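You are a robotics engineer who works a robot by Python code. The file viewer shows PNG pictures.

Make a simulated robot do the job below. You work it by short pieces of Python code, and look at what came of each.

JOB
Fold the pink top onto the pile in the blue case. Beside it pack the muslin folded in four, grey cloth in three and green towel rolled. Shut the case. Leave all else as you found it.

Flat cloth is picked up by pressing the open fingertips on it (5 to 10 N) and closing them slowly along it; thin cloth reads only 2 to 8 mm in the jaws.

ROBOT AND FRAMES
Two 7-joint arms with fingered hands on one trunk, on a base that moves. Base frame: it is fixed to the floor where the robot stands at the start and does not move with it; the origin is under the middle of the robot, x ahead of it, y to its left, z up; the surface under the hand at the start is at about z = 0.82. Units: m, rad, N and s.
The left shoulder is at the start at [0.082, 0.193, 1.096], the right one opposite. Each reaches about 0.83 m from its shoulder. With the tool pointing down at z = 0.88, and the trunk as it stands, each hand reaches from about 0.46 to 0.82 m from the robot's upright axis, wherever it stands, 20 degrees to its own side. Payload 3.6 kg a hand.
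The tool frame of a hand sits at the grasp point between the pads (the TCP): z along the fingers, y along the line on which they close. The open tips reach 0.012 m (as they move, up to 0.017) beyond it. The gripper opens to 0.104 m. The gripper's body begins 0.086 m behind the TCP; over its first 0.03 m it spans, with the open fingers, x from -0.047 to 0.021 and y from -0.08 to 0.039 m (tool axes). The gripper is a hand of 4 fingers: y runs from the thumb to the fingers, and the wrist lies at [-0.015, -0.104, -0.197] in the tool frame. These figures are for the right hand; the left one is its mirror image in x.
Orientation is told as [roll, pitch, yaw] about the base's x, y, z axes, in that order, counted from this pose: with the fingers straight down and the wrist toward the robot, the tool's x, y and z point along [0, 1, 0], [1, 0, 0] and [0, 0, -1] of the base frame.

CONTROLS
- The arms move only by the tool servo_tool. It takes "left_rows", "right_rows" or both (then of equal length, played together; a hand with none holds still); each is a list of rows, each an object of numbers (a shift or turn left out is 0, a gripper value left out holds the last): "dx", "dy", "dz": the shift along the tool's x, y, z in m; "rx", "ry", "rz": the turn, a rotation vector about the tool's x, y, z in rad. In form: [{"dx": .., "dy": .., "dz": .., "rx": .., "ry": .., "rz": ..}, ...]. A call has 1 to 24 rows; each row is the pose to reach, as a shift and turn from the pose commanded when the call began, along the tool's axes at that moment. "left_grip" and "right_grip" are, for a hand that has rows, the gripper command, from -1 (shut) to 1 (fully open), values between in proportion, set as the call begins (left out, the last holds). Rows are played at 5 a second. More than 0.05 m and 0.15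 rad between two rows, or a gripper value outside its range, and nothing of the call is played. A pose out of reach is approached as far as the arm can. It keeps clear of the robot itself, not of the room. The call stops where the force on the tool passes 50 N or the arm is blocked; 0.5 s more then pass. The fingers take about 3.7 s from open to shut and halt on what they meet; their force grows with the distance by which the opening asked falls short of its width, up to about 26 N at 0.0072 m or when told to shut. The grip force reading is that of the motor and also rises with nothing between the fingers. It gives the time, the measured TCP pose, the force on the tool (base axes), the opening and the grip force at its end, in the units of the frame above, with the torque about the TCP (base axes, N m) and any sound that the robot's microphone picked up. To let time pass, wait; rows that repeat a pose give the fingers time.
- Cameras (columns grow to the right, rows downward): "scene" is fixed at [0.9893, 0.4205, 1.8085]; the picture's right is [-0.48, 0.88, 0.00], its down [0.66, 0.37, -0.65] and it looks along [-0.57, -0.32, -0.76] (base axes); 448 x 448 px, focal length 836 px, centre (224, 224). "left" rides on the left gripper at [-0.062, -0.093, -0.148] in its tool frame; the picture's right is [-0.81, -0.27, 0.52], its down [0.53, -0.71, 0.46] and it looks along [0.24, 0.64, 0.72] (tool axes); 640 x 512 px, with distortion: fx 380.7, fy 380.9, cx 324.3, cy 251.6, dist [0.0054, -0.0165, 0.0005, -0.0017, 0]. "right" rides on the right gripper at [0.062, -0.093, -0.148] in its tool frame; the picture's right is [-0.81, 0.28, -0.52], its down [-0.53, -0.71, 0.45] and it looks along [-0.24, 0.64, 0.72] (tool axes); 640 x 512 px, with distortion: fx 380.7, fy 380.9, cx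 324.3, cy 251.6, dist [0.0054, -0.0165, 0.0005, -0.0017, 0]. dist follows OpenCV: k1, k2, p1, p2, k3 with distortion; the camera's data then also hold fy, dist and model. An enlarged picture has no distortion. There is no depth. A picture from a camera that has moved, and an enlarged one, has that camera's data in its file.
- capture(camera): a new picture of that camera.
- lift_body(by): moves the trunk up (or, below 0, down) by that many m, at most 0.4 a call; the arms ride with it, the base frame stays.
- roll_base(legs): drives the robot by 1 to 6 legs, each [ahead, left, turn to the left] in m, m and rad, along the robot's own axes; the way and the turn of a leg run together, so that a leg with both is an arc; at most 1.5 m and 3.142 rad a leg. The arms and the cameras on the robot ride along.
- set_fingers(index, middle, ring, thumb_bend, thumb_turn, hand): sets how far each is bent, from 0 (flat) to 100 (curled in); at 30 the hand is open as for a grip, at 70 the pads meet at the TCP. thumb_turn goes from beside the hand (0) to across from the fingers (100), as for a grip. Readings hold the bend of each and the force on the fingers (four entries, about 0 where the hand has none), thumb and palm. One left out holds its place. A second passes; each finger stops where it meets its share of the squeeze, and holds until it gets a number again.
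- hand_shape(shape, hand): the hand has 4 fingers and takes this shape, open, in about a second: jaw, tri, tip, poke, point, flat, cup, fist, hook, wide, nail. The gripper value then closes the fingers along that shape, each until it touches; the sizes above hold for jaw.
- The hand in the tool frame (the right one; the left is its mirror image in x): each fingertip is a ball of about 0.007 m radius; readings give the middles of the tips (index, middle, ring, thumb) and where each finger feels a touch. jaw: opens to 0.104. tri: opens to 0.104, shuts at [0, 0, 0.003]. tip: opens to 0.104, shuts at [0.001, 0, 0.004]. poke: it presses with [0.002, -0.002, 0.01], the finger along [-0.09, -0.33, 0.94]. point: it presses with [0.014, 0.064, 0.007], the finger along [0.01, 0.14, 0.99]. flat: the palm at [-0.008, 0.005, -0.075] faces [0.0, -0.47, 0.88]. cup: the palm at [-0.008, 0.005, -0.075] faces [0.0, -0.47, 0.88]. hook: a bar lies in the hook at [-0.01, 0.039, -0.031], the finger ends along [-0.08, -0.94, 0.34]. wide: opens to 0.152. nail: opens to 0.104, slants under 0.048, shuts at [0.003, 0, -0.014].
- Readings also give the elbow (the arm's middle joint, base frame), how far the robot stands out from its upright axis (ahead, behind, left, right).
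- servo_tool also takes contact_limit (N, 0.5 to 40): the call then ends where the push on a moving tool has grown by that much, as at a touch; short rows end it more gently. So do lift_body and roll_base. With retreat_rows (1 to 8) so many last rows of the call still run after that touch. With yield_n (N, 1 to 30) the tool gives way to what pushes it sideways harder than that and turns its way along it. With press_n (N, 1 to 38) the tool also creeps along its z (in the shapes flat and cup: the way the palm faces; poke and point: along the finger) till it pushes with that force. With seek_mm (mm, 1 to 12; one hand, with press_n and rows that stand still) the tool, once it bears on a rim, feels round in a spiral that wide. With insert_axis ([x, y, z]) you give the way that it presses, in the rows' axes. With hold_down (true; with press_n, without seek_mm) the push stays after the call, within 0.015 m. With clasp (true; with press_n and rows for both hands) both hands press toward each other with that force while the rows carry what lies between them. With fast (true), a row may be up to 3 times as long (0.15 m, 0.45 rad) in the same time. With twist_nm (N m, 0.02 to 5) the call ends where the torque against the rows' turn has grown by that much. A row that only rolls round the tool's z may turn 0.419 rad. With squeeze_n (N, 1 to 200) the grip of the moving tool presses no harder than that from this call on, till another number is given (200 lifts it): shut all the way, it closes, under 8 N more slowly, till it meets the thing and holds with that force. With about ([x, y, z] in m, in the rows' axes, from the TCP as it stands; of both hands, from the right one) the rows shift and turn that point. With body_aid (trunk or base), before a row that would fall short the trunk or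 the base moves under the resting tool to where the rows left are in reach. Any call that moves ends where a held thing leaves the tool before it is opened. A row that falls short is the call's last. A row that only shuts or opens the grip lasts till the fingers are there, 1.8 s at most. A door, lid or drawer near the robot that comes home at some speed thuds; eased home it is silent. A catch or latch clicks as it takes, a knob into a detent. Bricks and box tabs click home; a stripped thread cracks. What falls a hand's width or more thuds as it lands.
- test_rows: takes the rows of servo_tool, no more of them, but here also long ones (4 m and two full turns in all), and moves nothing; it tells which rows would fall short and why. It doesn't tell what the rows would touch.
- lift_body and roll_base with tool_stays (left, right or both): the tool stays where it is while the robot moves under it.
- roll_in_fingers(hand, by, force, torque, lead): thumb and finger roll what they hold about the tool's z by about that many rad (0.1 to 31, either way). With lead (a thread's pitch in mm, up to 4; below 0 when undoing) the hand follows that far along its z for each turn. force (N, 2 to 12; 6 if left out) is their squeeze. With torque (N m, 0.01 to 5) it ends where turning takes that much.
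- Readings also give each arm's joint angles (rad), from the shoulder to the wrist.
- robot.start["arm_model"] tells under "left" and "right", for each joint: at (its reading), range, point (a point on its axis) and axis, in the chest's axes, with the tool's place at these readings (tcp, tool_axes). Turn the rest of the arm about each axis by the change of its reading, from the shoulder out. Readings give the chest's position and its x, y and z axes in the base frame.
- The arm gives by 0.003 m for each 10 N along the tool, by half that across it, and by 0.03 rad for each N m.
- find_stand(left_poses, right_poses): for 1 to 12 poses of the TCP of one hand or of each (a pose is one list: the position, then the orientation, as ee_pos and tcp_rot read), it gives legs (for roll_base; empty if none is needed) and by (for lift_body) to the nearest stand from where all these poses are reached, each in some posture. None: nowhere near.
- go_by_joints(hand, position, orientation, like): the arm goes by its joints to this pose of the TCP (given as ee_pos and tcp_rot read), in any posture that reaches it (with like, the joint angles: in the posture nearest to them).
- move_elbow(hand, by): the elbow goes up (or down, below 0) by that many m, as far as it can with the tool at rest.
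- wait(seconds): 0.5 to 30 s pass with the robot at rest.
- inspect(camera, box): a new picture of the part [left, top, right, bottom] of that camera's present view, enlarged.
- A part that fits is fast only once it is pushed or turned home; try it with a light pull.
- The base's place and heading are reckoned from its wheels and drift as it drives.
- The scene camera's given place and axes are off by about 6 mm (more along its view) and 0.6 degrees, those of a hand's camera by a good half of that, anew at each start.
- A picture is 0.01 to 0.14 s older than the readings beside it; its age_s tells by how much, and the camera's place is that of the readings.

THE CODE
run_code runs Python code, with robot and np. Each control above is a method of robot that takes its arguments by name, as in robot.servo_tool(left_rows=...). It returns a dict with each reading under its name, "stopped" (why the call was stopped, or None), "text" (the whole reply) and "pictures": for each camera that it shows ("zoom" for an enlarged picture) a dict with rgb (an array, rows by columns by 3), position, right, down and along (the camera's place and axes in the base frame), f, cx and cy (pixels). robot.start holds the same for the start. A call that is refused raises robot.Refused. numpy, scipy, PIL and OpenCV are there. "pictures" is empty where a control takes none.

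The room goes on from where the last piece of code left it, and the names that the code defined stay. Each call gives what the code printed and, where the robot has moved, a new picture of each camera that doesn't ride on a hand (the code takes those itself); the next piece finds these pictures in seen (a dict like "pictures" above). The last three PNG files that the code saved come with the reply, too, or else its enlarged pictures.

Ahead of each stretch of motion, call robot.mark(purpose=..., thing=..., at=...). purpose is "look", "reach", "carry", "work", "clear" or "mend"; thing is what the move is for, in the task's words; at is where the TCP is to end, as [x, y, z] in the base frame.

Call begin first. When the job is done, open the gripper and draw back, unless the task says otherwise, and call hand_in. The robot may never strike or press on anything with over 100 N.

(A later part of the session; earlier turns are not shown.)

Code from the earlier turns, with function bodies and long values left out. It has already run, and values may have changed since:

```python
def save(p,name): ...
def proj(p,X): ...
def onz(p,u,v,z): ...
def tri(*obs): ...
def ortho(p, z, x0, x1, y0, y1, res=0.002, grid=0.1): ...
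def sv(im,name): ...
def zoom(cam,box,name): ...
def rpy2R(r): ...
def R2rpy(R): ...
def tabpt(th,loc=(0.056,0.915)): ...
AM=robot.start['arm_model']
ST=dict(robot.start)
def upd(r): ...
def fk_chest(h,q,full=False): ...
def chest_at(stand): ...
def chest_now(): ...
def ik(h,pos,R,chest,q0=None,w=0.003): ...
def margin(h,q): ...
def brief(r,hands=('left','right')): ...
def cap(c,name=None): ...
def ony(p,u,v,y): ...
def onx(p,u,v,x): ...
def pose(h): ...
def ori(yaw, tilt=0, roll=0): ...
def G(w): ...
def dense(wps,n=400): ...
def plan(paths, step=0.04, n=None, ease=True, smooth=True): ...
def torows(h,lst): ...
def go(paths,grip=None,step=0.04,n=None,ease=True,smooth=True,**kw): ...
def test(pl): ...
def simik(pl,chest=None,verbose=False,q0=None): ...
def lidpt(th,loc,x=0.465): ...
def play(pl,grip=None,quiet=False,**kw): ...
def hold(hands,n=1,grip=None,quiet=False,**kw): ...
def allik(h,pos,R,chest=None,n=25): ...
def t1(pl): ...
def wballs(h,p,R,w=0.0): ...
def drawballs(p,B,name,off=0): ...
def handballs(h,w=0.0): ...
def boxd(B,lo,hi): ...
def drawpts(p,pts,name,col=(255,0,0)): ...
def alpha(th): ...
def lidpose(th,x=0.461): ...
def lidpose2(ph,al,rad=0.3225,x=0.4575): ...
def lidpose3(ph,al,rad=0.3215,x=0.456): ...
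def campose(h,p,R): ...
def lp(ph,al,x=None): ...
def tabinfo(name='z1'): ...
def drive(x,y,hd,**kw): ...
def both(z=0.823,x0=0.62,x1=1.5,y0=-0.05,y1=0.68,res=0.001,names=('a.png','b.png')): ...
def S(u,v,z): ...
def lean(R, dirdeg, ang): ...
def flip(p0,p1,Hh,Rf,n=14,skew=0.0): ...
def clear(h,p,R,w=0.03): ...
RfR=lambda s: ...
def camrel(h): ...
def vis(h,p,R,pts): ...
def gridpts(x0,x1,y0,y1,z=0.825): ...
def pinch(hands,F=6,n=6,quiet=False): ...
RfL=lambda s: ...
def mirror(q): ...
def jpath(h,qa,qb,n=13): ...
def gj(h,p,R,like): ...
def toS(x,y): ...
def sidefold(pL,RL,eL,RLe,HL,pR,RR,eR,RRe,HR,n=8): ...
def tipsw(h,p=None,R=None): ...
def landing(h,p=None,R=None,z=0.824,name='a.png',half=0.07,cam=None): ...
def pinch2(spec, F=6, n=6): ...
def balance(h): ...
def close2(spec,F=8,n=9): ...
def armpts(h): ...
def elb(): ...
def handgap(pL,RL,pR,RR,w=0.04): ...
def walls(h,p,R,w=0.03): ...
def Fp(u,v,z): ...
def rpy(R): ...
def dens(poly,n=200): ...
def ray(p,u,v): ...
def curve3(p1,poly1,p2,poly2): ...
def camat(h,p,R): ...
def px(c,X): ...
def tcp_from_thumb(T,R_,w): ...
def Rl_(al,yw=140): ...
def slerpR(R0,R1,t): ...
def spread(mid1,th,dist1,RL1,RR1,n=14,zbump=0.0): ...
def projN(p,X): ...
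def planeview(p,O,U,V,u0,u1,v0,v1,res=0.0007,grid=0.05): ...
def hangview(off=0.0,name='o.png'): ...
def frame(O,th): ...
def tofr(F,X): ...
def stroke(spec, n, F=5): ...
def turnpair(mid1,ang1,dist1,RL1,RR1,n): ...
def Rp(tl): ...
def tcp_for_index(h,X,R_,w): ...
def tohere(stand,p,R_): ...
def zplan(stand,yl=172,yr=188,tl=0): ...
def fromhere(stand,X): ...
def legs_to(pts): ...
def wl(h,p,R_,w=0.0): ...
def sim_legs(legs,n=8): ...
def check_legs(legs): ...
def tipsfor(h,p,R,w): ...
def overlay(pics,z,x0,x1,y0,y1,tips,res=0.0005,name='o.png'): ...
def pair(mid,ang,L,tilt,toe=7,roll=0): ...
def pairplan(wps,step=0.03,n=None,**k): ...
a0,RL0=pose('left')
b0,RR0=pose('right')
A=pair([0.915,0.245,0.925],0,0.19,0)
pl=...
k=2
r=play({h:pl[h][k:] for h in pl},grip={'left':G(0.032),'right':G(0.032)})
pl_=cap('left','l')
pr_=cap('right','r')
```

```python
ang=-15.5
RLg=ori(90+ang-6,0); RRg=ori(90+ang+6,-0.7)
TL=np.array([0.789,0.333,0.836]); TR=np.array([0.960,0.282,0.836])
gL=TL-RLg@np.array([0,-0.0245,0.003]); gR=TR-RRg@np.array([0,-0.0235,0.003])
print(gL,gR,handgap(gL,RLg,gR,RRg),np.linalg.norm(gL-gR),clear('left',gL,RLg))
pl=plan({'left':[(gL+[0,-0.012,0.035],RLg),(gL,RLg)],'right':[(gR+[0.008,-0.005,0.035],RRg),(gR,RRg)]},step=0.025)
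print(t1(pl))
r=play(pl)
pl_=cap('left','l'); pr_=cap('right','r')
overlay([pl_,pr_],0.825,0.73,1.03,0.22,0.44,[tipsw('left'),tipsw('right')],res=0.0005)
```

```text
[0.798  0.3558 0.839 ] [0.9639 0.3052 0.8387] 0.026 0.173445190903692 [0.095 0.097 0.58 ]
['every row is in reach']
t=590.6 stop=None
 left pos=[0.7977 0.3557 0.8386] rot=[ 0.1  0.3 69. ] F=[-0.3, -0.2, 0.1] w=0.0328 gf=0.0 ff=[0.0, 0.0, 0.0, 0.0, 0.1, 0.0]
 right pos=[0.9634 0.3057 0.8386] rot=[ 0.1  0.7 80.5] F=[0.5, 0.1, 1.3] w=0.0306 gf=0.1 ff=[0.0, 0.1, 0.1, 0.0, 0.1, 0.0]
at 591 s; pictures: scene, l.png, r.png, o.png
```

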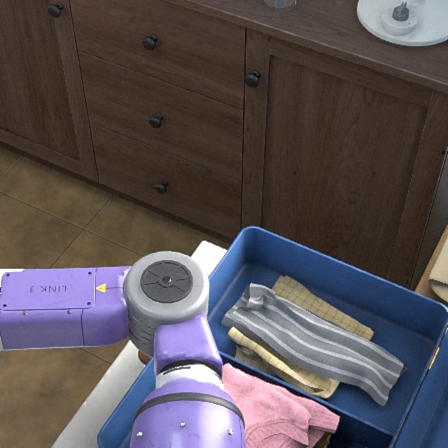

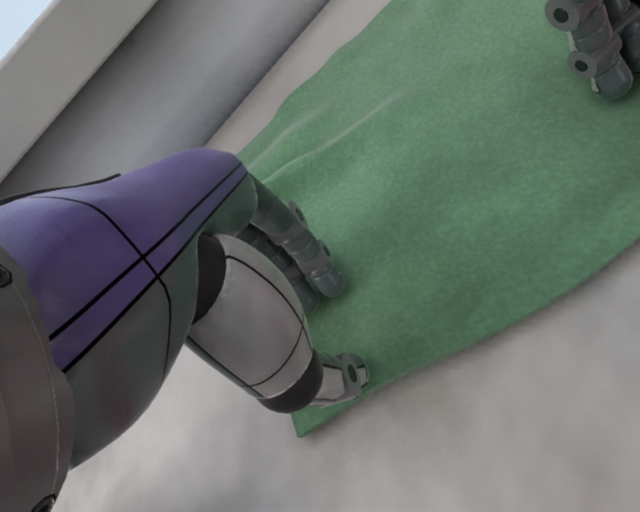

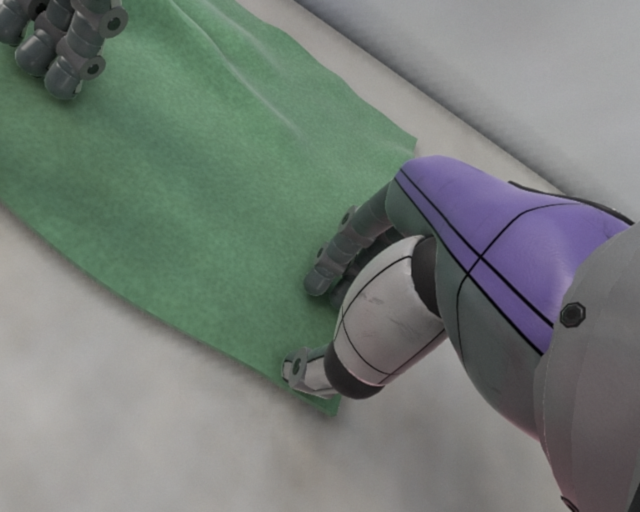

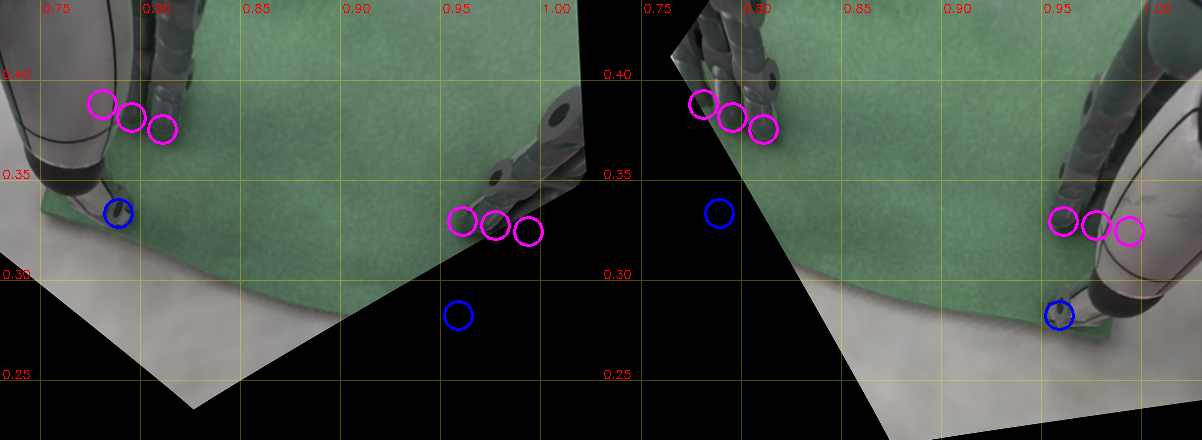

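```python
robot.mark(purpose='work',thing='green towel',at=[0.798,0.356,0.835])
r=hold(['left','right'],n=5,press_n=8)
r=close2({'left':0.0,'right':0.0},F=8,n=8)
zl=zoom('left',[220,170,520,460],'a'); zr=zoom('right',[120,170,420,460],'b')
```

```text
t=592.1 stop=None
 left pos=[0.7981 0.3557 0.8346] rot=[ 0.1 -0.2 69. ] F=[-0.5, -0.4, 9.4] w=0.0286 gf=0.1 ff=[0.0, 0.1, 0.0, 0.0, 0.0, 0.0]
 right pos=[0.9634 0.3053 0.8342] rot=[ 0.2  0.4 80.5] F=[0.8, 0.8, 6.3] w=0.0319 gf=0.0 ff=[0.1, 0.0, 0.0, 0.0, 0.1, 0.1]
t=595.7 stop=None
 left pos=[0.799  0.3548 0.8347] rot=[ 0.   0.  68.9] F=[1.0, -0.9, 8.1] w=0.0000 gf=26.1 ff=[0.0, 0.0, 0.0, 0.1, 0.1, 0.0]
 right pos=[0.9626 0.3046 0.8344] rot=[ 0.4  0.5 80.5] F=[-0.2, -0.4, 8.1] w=0.0000 gf=26.6 ff=[0.1, 0.0, 0.0, 0.0, 0.0, 0.1]
at 596 s; pictures: scene, a.png, b.png
```

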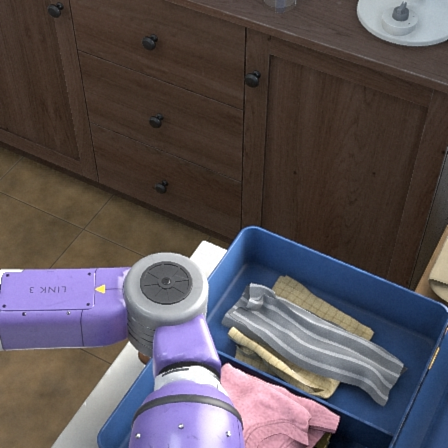

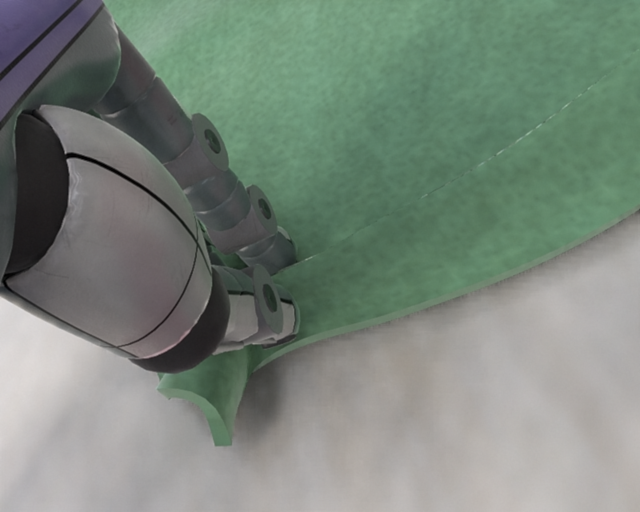

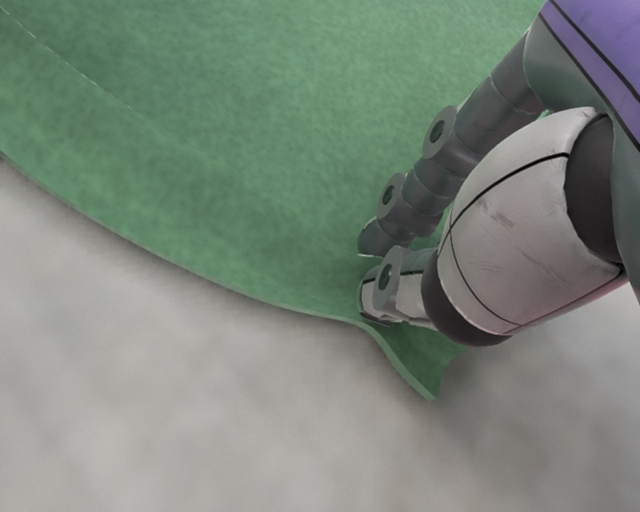

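```python
a0,RL0=pose('left'); b0,RR0=pose('right')
m0=(a0+b0)/2; L0=np.linalg.norm(b0-a0); an0=np.degrees(np.arctan2(*(b0-a0)[[1,0]])); print(m0,L0,an0)
pl=pairplan([(m0+[0.002,0.004,0.05],an0+1,L0+0.001,2,6)],step=0.02)
print(t1(pl))
robot.mark(purpose='work',thing='green towel',at=[0.82,0.245,1.07])
r=play(pl)
pl_=cap('left','l'); pr_=cap('right','r')
```

```text
[0.8808 0.3297 0.8346] 0.1711288695691057 -17.058420504297036
['every row is in reach']
t=596.9 stop=None
 left pos=[0.7987 0.3577 0.8803] rot=[ 0.2 -1.5 67.7] F=[0.2, 0.2, -0.1] w=0.0000 gf=25.2 ff=[0.1, 0.0, 0.1, 0.1, 0.0, 0.0]
 right pos=[0.9653 0.3106 0.8805] rot=[-0.4 -1.8 80.1] F=[0.2, 0.7, 0.6] w=0.0000 gf=25.9 ff=[0.0, 0.0, 0.0, 0.1, 0.0, 0.0]
  !! left off by 0.004
  !! right off by 0.004
at 597 s; pictures: scene, l.png, r.png
```

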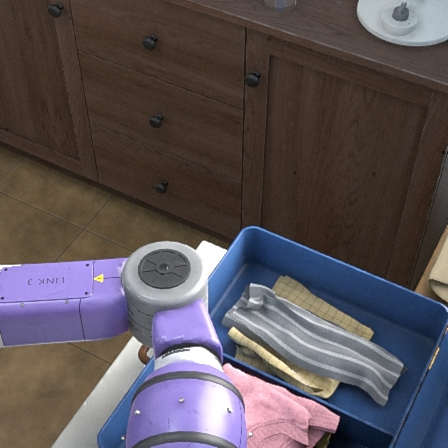

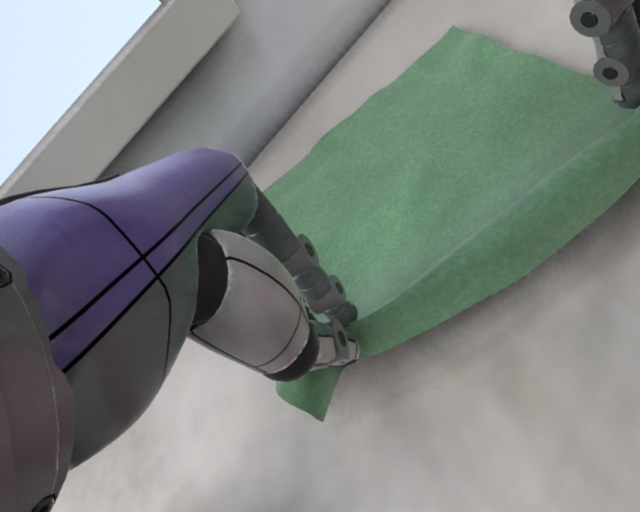

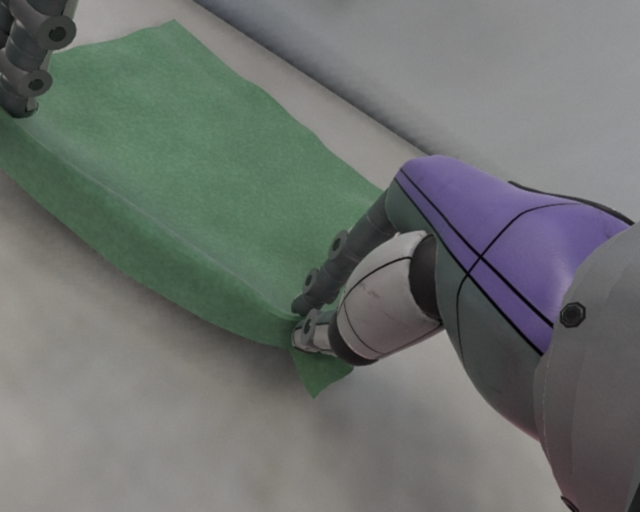

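```python
LL=0.175
pl=pairplan([([0.895,0.32,0.98],-8,LL,8,6),([0.91,0.265,1.07],-1,LL,10,6),([0.915,0.242,1.078],0,LL,7,6)],step=0.03)
print(t1(pl),handgap(*pl['left'][-1],*pl['right'][-1],0.0))
```

```text
['every row is in reach'] 0.028
at 597 s; pictures: scene
```

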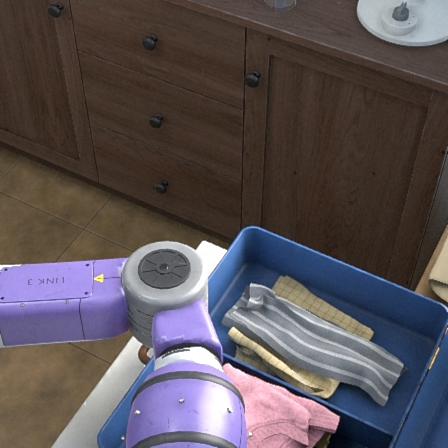

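```python
r=play(pl)
pl_=cap('left','l'); pr_=cap('right','r')
hangview()
```

```text
t=599.2 stop=None
 left pos=[0.8273 0.2413 1.0771] rot=[ 0.7 -7.6 84. ] F=[0.9, 0.0, -0.4] w=0.0000 gf=25.9 ff=[0.1, 0.0, 0.0, 0.0, 0.0, 0.0]
 right pos=[1.0023 0.2415 1.078 ] rot=[-0.8 -7.3 96. ] F=[-0.4, 0.6, 0.3] w=0.0000 gf=25.9 ff=[0.0, 0.0, 0.0, 0.0, 0.0, 0.1]
at 600 s; pictures: scene, l.png, r.png, o.png
```

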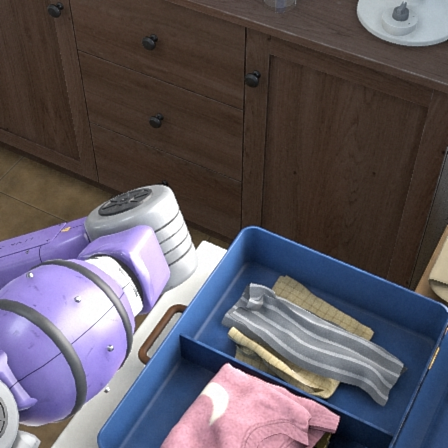

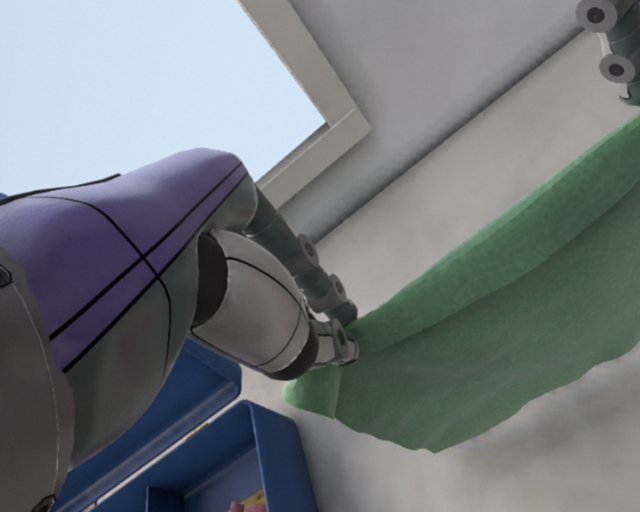

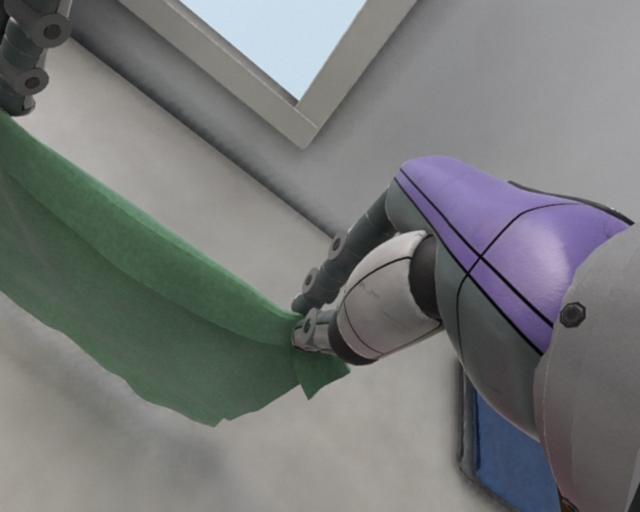

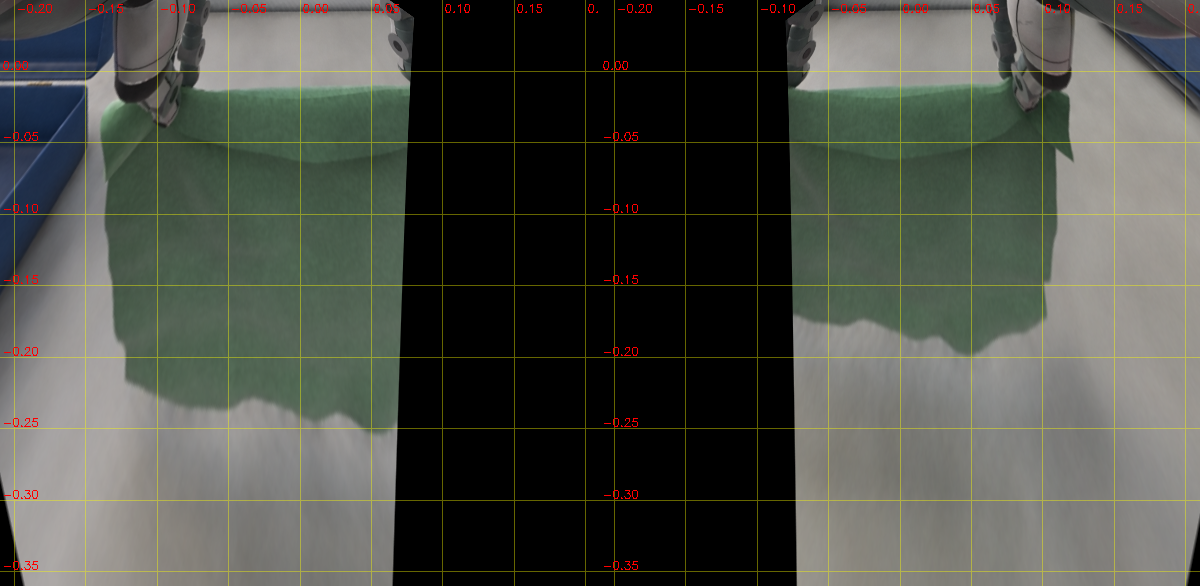

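```python
print(HB if 'HB' in globals() else None)
elb()
pl_=cap('left','l'); pr_=cap('right','r')
hangview()
```

```text
None
elbows [0.529, 0.088, 1.163] [1.283, 0.069, 1.132]
at 603 s; pictures: l.png, r.png, o.png
```

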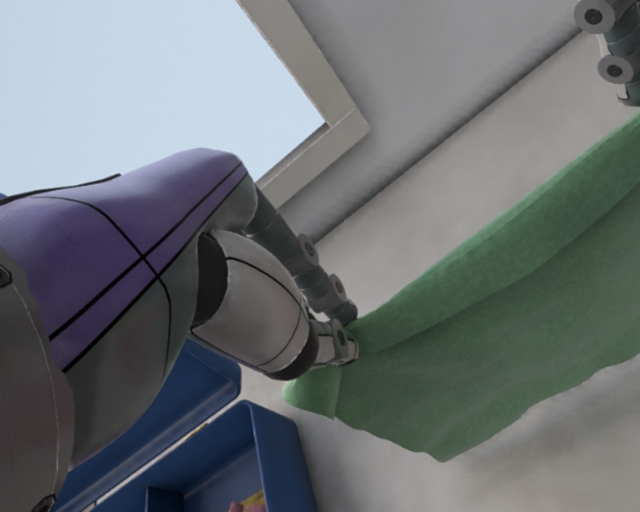

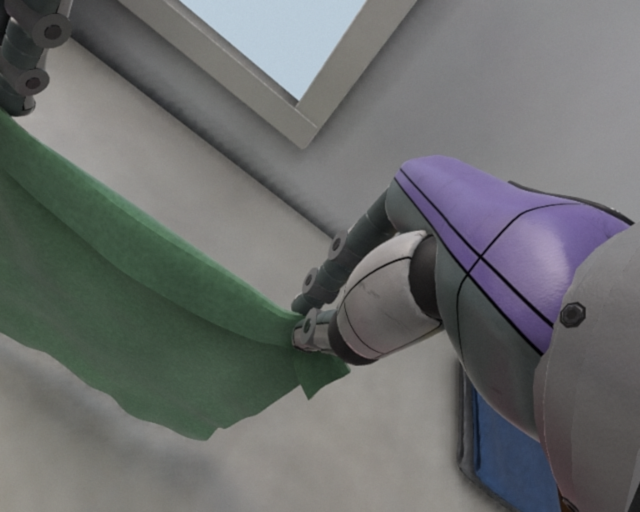

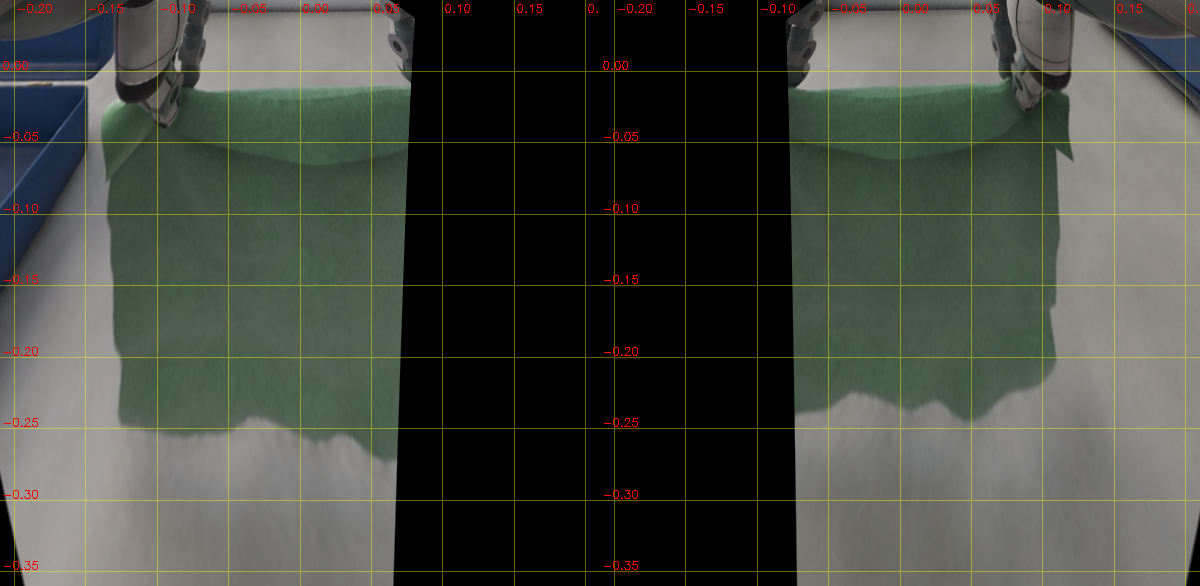

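```python
def tclear(h,p,R,w=0.0):
    B=wballs(h,np.asarray(p,float),R,w); d=B[:,2]-B[:,3]-0.82
    far=np.linalg.norm(B[:,:3]-p,axis=1)>0.07
    return round(float(d[far].min()),3), round(float(d[~far].min()),3)
for tl in [30,40,45,50,55,60]:
    A=pair([0.915,0.42,0.85],0,LL,tl,6)
    print(tl,tclear('left',*A[0]),handgap(*A[0],*A[1],0.0),clear('left',*A[0]))
for tl in [45,55]:
  for yy in [0.42,0.32]:
    pl=pairplan([([0.915,0.30,1.04],0,LL,6,6),([0.915,0.38,0.965],0,LL,6,6),([0.915,0.465,0.885],0,LL,8,6),([0.915,yy,0.85],0,LL,tl,6)],step=0.04)
    print(tl,yy,t1(pl)); simik(pl)
```

```text
30 (0.059, 0.016) 0.028 [0.119 0.125 0.513]
40 (0.047, 0.016) 0.028 [0.109 0.126 0.511]
45 (0.041, 0.015) 0.028 [0.106 0.127 0.511]
50 (0.029, 0.015) 0.028 [0.106 0.127 0.511]
55 (0.013, 0.015) 0.028 [0.106 0.128 0.511]
60 (-0.004, 0.014) 0.028 [0.106 0.129 0.511]
45 0.42 ['every row is in reach']
left max err 0.000 at 8/14 q end [ 1.84  0.63 -1.59  1.87 -0.24 -1.2   1.58] elbow [0.54 0.1  0.96]
right max err 0.000 at 8/14 q end [ 1.65  0.75 -1.36  1.9  -0.26 -1.05  1.44] elbow [1.27 0.06 0.94]
45 0.32 ['every row is in reach']
left max err 0.000 at 9/15 q end [ 1.8   0.71 -1.68  2.23 -0.32 -1.49  1.58] elbow [0.52 0.08 0.96]
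right max err 0.000 at 10/15 q end [ 1.59  0.88 -1.44  2.27 -0.36 -1.3   1.47] elbow [1.3  0.02 0.94]
55 0.42 ['every row is in reach']
left max err 0.000 at 9/16 q end [ 1.76  0.62 -1.62  1.84 -0.52 -1.23  1.7 ] elbow [0.54 0.09 0.94]
right max err 0.000 at 9/16 q end [ 1.56  0.73 -1.36  1.87 -0.58 -1.04  1.59] elbow [1.27 0.05 0.91]
55 0.32 ['every row is in reach']
left max err 0.000 at 9/16 q end [ 1.71  0.7  -1.72  2.19 -0.6  -1.51  1.63] elbow [0.52 0.07 0.94]
right max err 0.000 at 10/16 q end [ 1.48  0.87 -1.45  2.23 -0.67 -1.28  1.56] elbow [1.3  0.01 0.91]
at 604 s; pictures: scene
```

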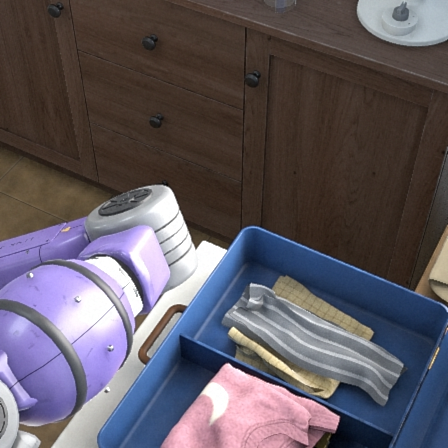

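```python
def armclear(h,p,R,el):
    s=-1 if h=='left' else 1
    wr=p+R@np.array([-0.015*s,-0.104,-0.197])
    B=np.array([np.r_[wr+(el-wr)*t,0.048+0.022*t**2] for t in np.linspace(0,1,9)])
    dc=boxd(B,[0.245,0.06,0.8],[0.65,0.385,0.906]).min()
    dt=boxd(B,[1.40,0.04,0.8],[1.6,0.32,0.885]).min()
    dT=boxd(B,[0.25,0.0,0.7],[1.6,0.62,0.82]).min()
    return np.round([dc,dt,dT],3)
def simarms(pl,shift=(0,0,0),q0=None,verbose=False):
    cp,cR=chest_now(); ch=(cp+np.array(shift),cR); out={}
    for h in pl:
        q=None if q0 is None else q0[h]; worst=np.ones(3); em=0
        for p,R in pl[h]:
            q,e,er,el=ik(h,p,R,ch,q); c=armclear(h,np.asarray(p),R,el); worst=np.minimum(worst,c); em=max(em,e+0.1*er)
            if verbose: print(h,np.round(p,3),np.round(q,2),round(e,3),round(er,3),np.round(el,2),c)
        out[h]=q; print('  ',h,'err %.3f'%em,'clear[case,tub,table]',worst,'elbow end',np.round(el,2))
    return out
print(ST['trunk travel left (down, up)'],chest_now()[0],AM['left']['range'])
def shifted(pl,d): return {h:[(p+np.array(d),R) for p,R in pl[h]] for h in pl}
base_pl=pairplan([([0.915,0.30,1.04],0,LL,6,6),([0.915,0.38,0.965],0,LL,6,6),([0.915,0.465,0.885],0,LL,8,6),([0.915,0.42,0.85],0,LL,50,6),([0.915,0.41,0.84],0,LL,-40,6),([0.915,0.36,0.85],0,LL,50,6),([0.915,0.34,0.84],0,LL,-45,6),([0.915,0.29,0.85],0,LL,50,6)],step=0.06)
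for sh in [(0,0,0),(0,0,0.05),(0,0,0.1),(0.09,-0.13,0),(0.09,-0.13,0.05),(0.09,-0.13,0.1)]:
    print(sh); simarms(shifted(base_pl,[sh[0],sh[1],0]),sh)
```

```text
[-0.285, 0.251] [ 0.8886 -0.1736  1.0679] [[-1.15192, 2.96706], [-0.40143, 2.56563], [-2.56563, 2.56563], [0.03491, 2.51327], [-2.86234, 2.86234], [-2.00713, 2.00713], [-3.00197, 3.00197]]
(0, 0, 0)
   left err 0.008 clear[case,tub,table] [-0.059  0.55   0.027] elbow end [0.51 0.06 0.92]
   right err 0.006 clear[case,tub,table] [0.33  0.034 0.012] elbow end [ 1.31 -0.01  0.9 ]
(0, 0, 0.05)
   left err 0.009 clear[case,tub,table] [-0.037  0.55   0.031] elbow end [0.52 0.04 0.94]
   right err 0.007 clear[case,tub,table] [0.33  0.054 0.031] elbow end [ 1.3  -0.02  0.93]
(0, 0, 0.1)
   left err 0.013 clear[case,tub,table] [-0.022  0.55   0.031] elbow end [0.52 0.02 0.97]
   right err 0.011 clear[case,tub,table] [0.33  0.081 0.031] elbow end [ 1.29 -0.03  0.96]
(0.09, -0.13, 0)
   left err 0.008 clear[case,tub,table] [0.029 0.461 0.032] elbow end [ 0.6  -0.07  0.92]
   right err 0.006 clear[case,tub,table] [0.42  0.059 0.032] elbow end [ 1.4  -0.14  0.9 ]
(0.09, -0.13, 0.05)
   left err 0.009 clear[case,tub,table] [0.046 0.461 0.032] elbow end [ 0.61 -0.09  0.94]
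   right err 0.007 clear[case,tub,table] [0.42  0.079 0.032] elbow end [ 1.39 -0.15  0.93]
(0.09, -0.13, 0.1)
   left err 0.013 clear[case,tub,table] [0.065 0.461 0.032] elbow end [ 0.61 -0.11  0.97]
   right err 0.011 clear[case,tub,table] [0.42  0.101 0.032] elbow end [ 1.38 -0.16  0.96]
at 604 s; pictures: none, as the robot has not moved
```

```python
robot.mark(purpose='carry',thing='green towel',at=[0.917,0.11,1.08])
x0,y0,h0=ST['robot x, y, heading']; print(x0,y0,np.degrees(h0),ST['stands out'])
r=drive(x0+0.09,y0-0.13,np.degrees(h0))
r=upd(robot.lift_body(by=0.05)); brief(r); elb()
pl_=cap('left','l'); pr_=cap('right','r')
```

```text
0.8874 -0.2501 89.32412026089534 [0.53, 0.29, 0.43, 0.46]
base [0.9759, -0.3728, 1.548] None {}
t=607.5 stop=None
 left pos=[0.9186 0.1157 1.1264] rot=[ 0.7 -7.5 83.7] F=[0.9, 0.0, -0.2] w=0.0000 gf=26.0 ff=[0.1, 0.1, 0.0, 0.0, 0.1, 0.1]
 right pos=[1.0932 0.1157 1.1272] rot=[-0.9 -6.9 95.6] F=[-0.4, 0.6, 0.9] w=0.0000 gf=26.0 ff=[0.0, 0.0, 0.0, 0.0, 0.1, 0.1]
elbows [0.658, -0.003, 1.137] [1.336, -0.029, 1.122]
at 608 s; pictures: scene, l.png, r.png
```

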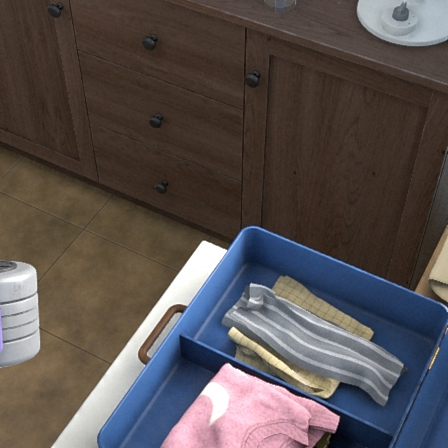

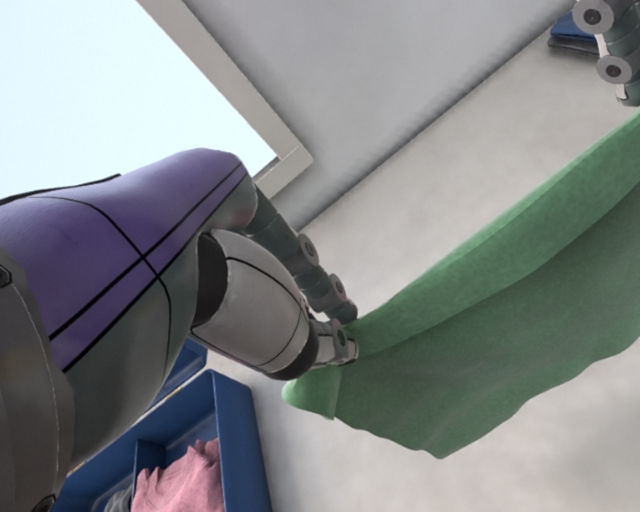

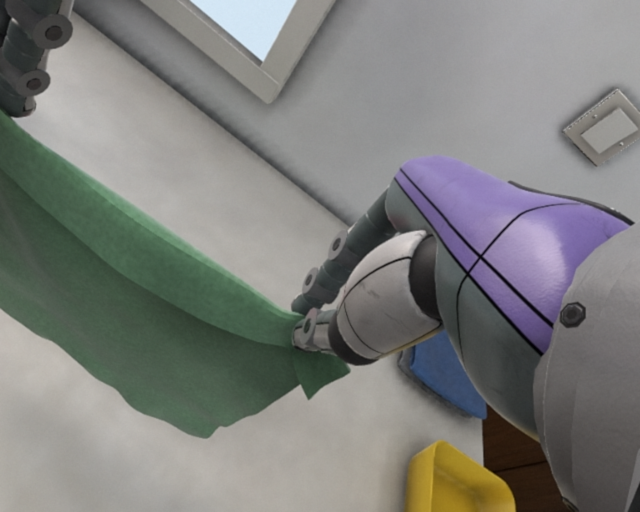

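```python
XC=1.005
pl=pairplan([([XC,0.112,1.082],0,LL,6,6),([XC,0.165,1.045],0,LL,6,6),([XC,0.245,0.972],0,LL,6,6),([XC,0.31,0.905],0,LL,8,6),([XC,0.338,0.885],0,LL,12,6)],step=0.028)
print(t1(pl)); simarms(pl)
robot.mark(purpose='work',thing='green towel',at=[0.918,0.29,0.85])
r=play(pl); elb()
pl_=cap('left','l'); pr_=cap('right','r')
```

```text
['every row is in reach']
   left err 0.000 clear[case,tub,table] [0.066 0.488 0.131] elbow end [ 0.68 -0.    1.02]
   right err 0.000 clear[case,tub,table] [0.444 0.101 0.117] elbow end [ 1.3  -0.03  1.01]
t=614.0 stop=None
 left pos=[0.9182 0.3389 0.8863] rot=[  1.2 -12.1  83.6] F=[0.8, -0.1, 0.0] w=0.0000 gf=26.0 ff=[0.0, 0.0, 0.0, 0.1, 0.0, 0.0]
 right pos=[1.0924 0.3382 0.8858] rot=[ -1.1 -11.9  96.2] F=[-0.3, 0.4, 0.7] w=0.0000 gf=26.0 ff=[0.1, 0.0, 0.1, 0.1, 0.1, 0.0]
elbows [0.681, -0.0, 1.034] [1.304, -0.023, 1.021]
at 614 s; pictures: scene, l.png, r.png
```

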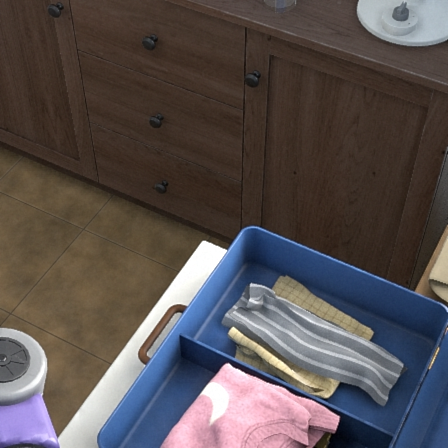

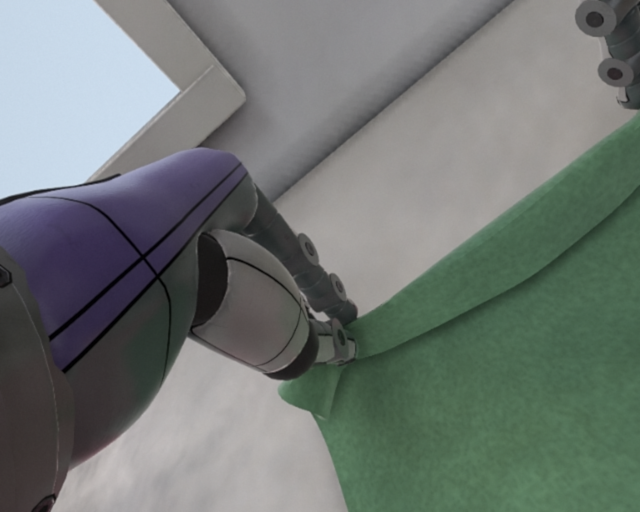

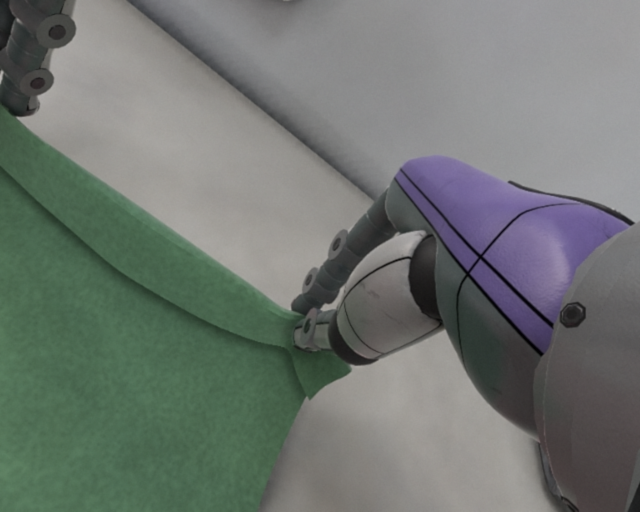

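```python
pl=pairplan([([XC,0.316,0.880],0,LL,25,6),([XC,0.294,0.866],0,LL,39,6),([XC,0.281,0.847],0,LL,48,6)],step=0.018)
print(t1(pl),len(pl['left'])); simarms(pl); print(tclear('left',*pl['left'][-1]))
r=play(pl); elb()
pl_=cap('left','l'); pr_=cap('right','r')
```

```text
['every row is in reach'] 13
   left err 0.000 clear[case,tub,table] [0.045 0.461 0.035] elbow end [ 0.64 -0.06  0.94]
   right err 0.000 clear[case,tub,table] [0.42  0.08  0.035] elbow end [ 1.35 -0.11  0.92]
(0.032, 0.012)
t=617.7 stop=None
 left pos=[0.9173 0.2808 0.8464] rot=[  6.8 -47.3  81. ] F=[0.7, 0.4, 0.1] w=0.0000 gf=26.1 ff=[0.1, 0.0, 0.1, 0.1, 0.0, 0.1]
 right pos=[1.0924 0.2807 0.8467] rot=[ -7.1 -47.8  99.3] F=[-0.3, 0.4, 1.0] w=0.0000 gf=25.9 ff=[0.0, 0.1, 0.0, 0.1, 0.0, 0.1]
elbows [0.636, -0.061, 0.947] [1.347, -0.11, 0.922]
at 618 s; pictures: scene, l.png, r.png
```

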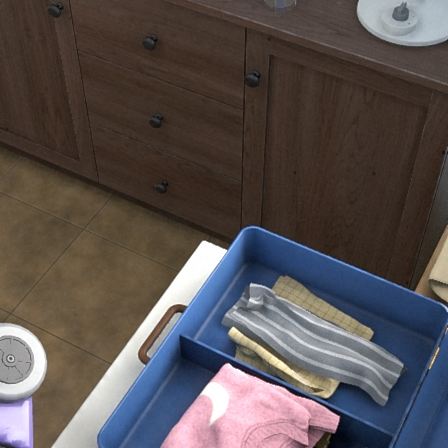

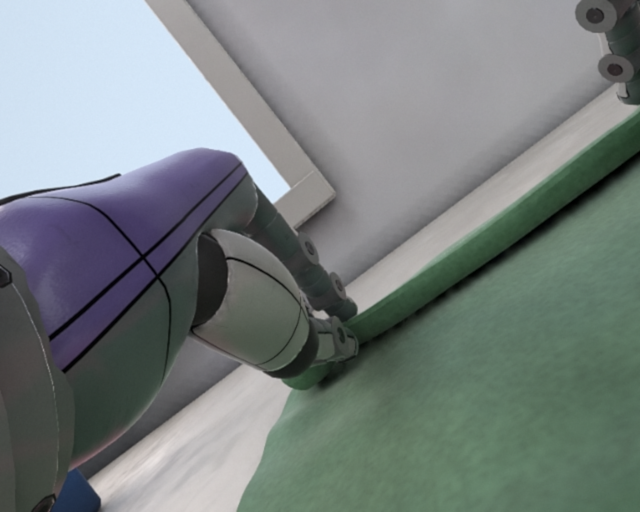

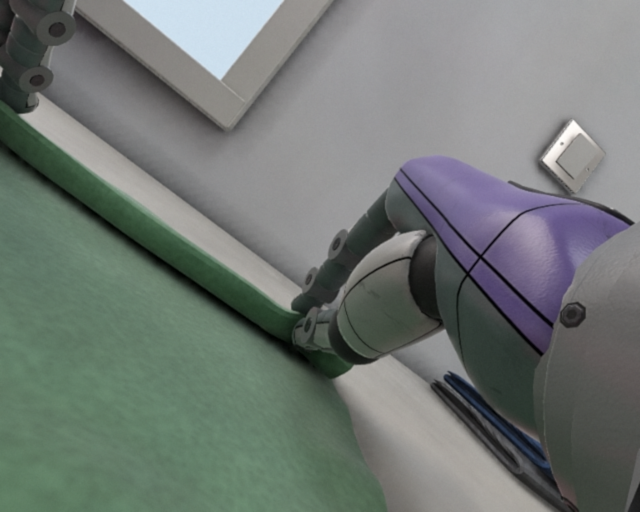

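```python
zl=zoom('left',[240,240,480,430],'a'); zr=zoom('right',[170,240,410,430],'b')
```

```text
at 618 s; pictures: a.png, b.png
```

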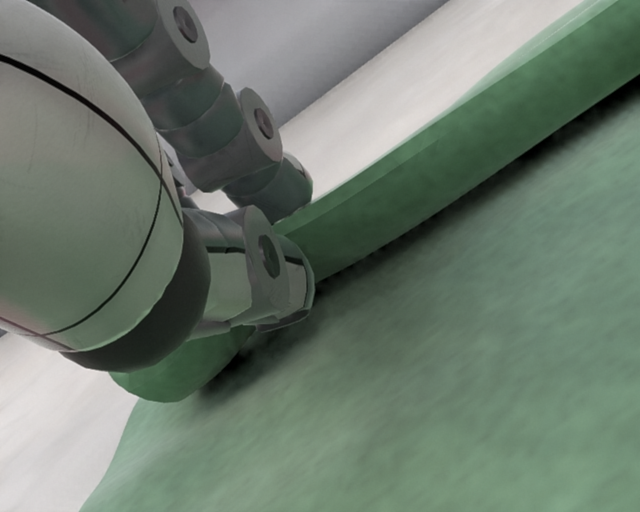

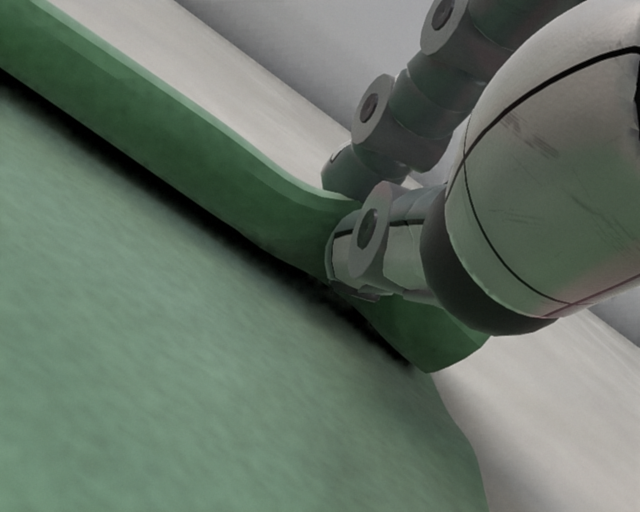

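```python
robot.mark(purpose='clear',thing='green towel',at=[0.918,0.27,0.89])
a0,RL0=pose('left'); b0,RR0=pose('right')
pl={'left':[],'right':[]}
for i in range(5):
    t=min(1,(i+1)/4)
    for h,(p,R) in (('left',(a0,RL0)),('right',(b0,RR0))):
        pl[h].append((p+R[:,1]*0.009*t+np.array([0,-0.004,-0.003])*t,R))
r=play(pl,grip={'left':G(0.022),'right':G(0.022)})
pl_=cap('left','l'); pr_=cap('right','r')
```

```text
t=619.0 stop=None
 left pos=[0.9176 0.2829 0.8503] rot=[  6.9 -47.3  81. ] F=[-0.8, 0.0, 0.2] w=0.0216 gf=0.1 ff=[0.1, 0.0, 0.0, 0.2, 0.1, 0.0]
 right pos=[1.092  0.2828 0.8501] rot=[ -7.1 -47.9  99.3] F=[0.6, 0.6, 1.1] w=0.0229 gf=0.0 ff=[0.1, 0.1, 0.0, 0.0, 0.1, 0.1]
at 619 s; pictures: scene, l.png, r.png
```

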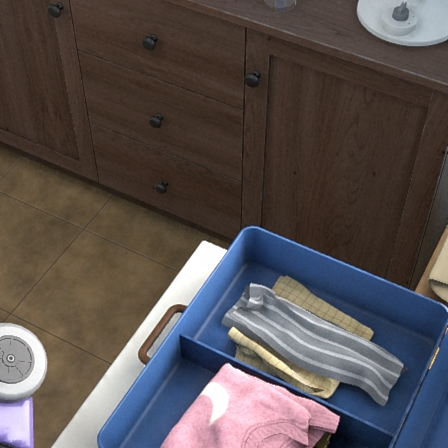

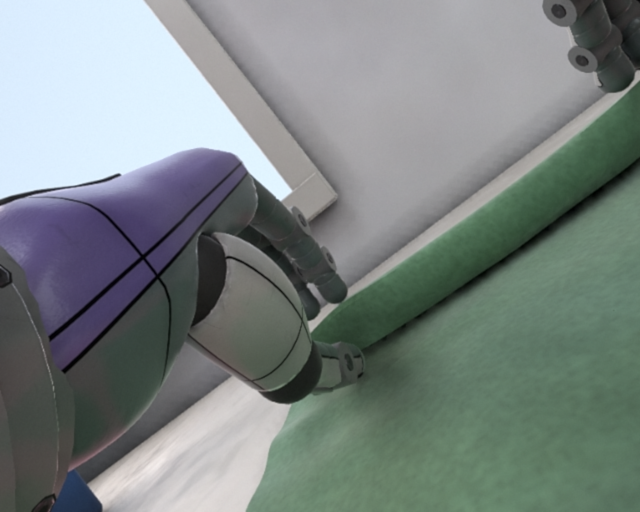

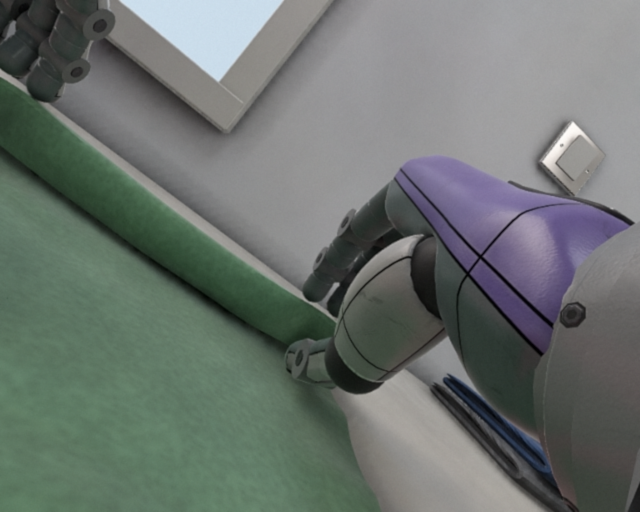

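```python
pl=pairplan([([XC,0.278,0.860],0,LL,42,6),([XC,0.284,0.876],0,LL,20,6),([XC,0.295,0.878],0,LL,-5,6)],step=0.03)
print(t1(pl),len(pl['left']))
robot.mark(purpose='reach',thing='green towel',at=[0.918,0.30,0.84])
r=play(pl,grip={'left':G(0.05),'right':G(0.05)})
pl_=cap('left','l'); pr_=cap('right','r')
overlay([pl_,pr_],0.835,0.85,1.16,0.18,0.40,[tipsw('left'),tipsw('right')],res=0.0005)
```

```text
['every row is in reach'] 12
t=621.9 stop=None
 left pos=[0.9175 0.2953 0.8785] rot=[-0.5  4.7 84.1] F=[-0.2, 0.2, 0.1] w=0.0495 gf=0.1 ff=[0.0, 0.0, 0.0, 0.0, 0.1, 0.0]
 right pos=[1.0924 0.2949 0.8786] rot=[ 0.9  5.3 96. ] F=[0.4, 0.5, 0.8] w=0.0488 gf=0.0 ff=[0.1, 0.1, 0.1, 0.1, 0.0, 0.0]
at 622 s; pictures: scene, l.png, r.png, o.png
```

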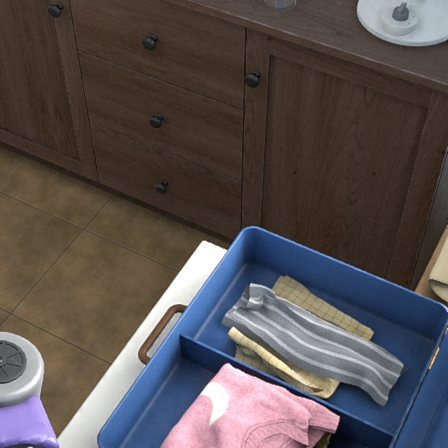

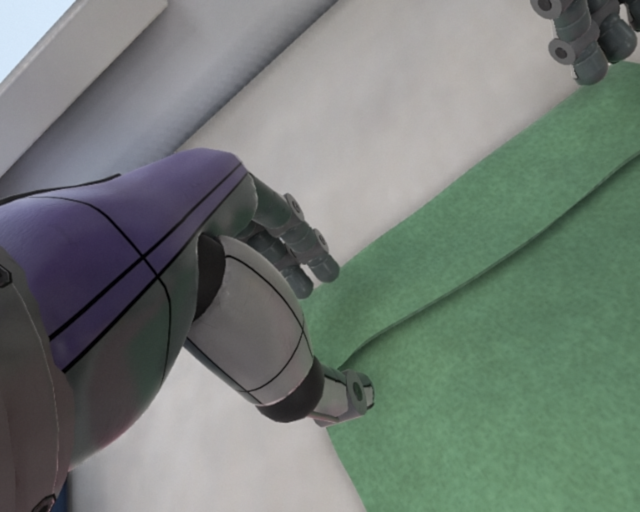

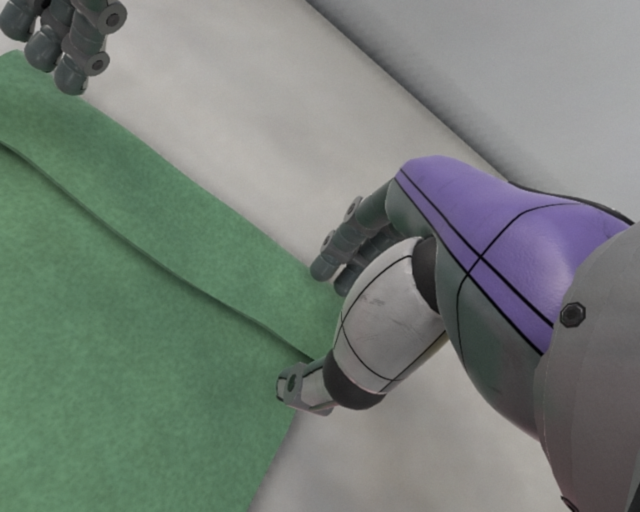

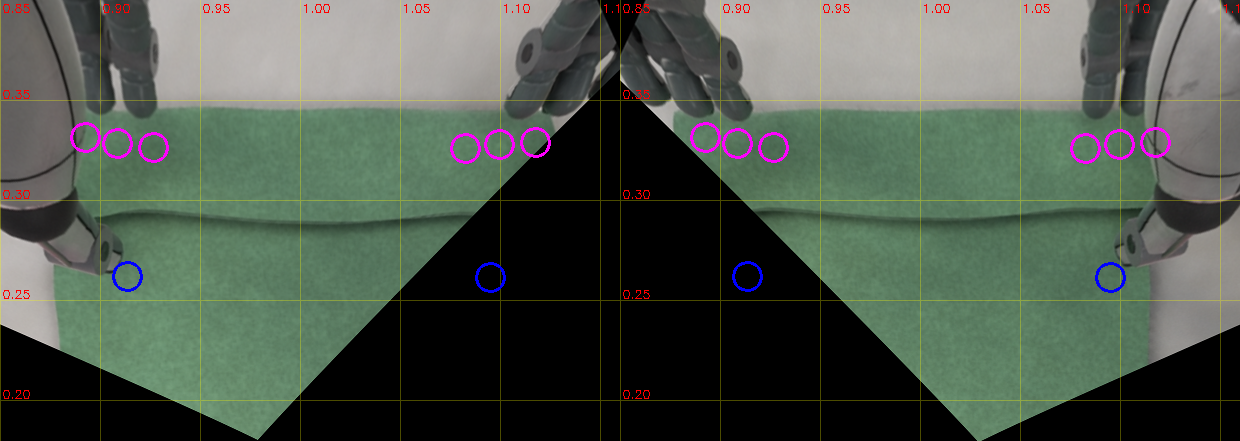

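```python
zl=zoom('left',[290,150,600,420],'a'); zr=zoom('right',[0,20,200,220],'b'); zr2=zoom('right',[130,200,380,440],'c')
```

```text
at 622 s; pictures: a.png, b.png, c.png
```

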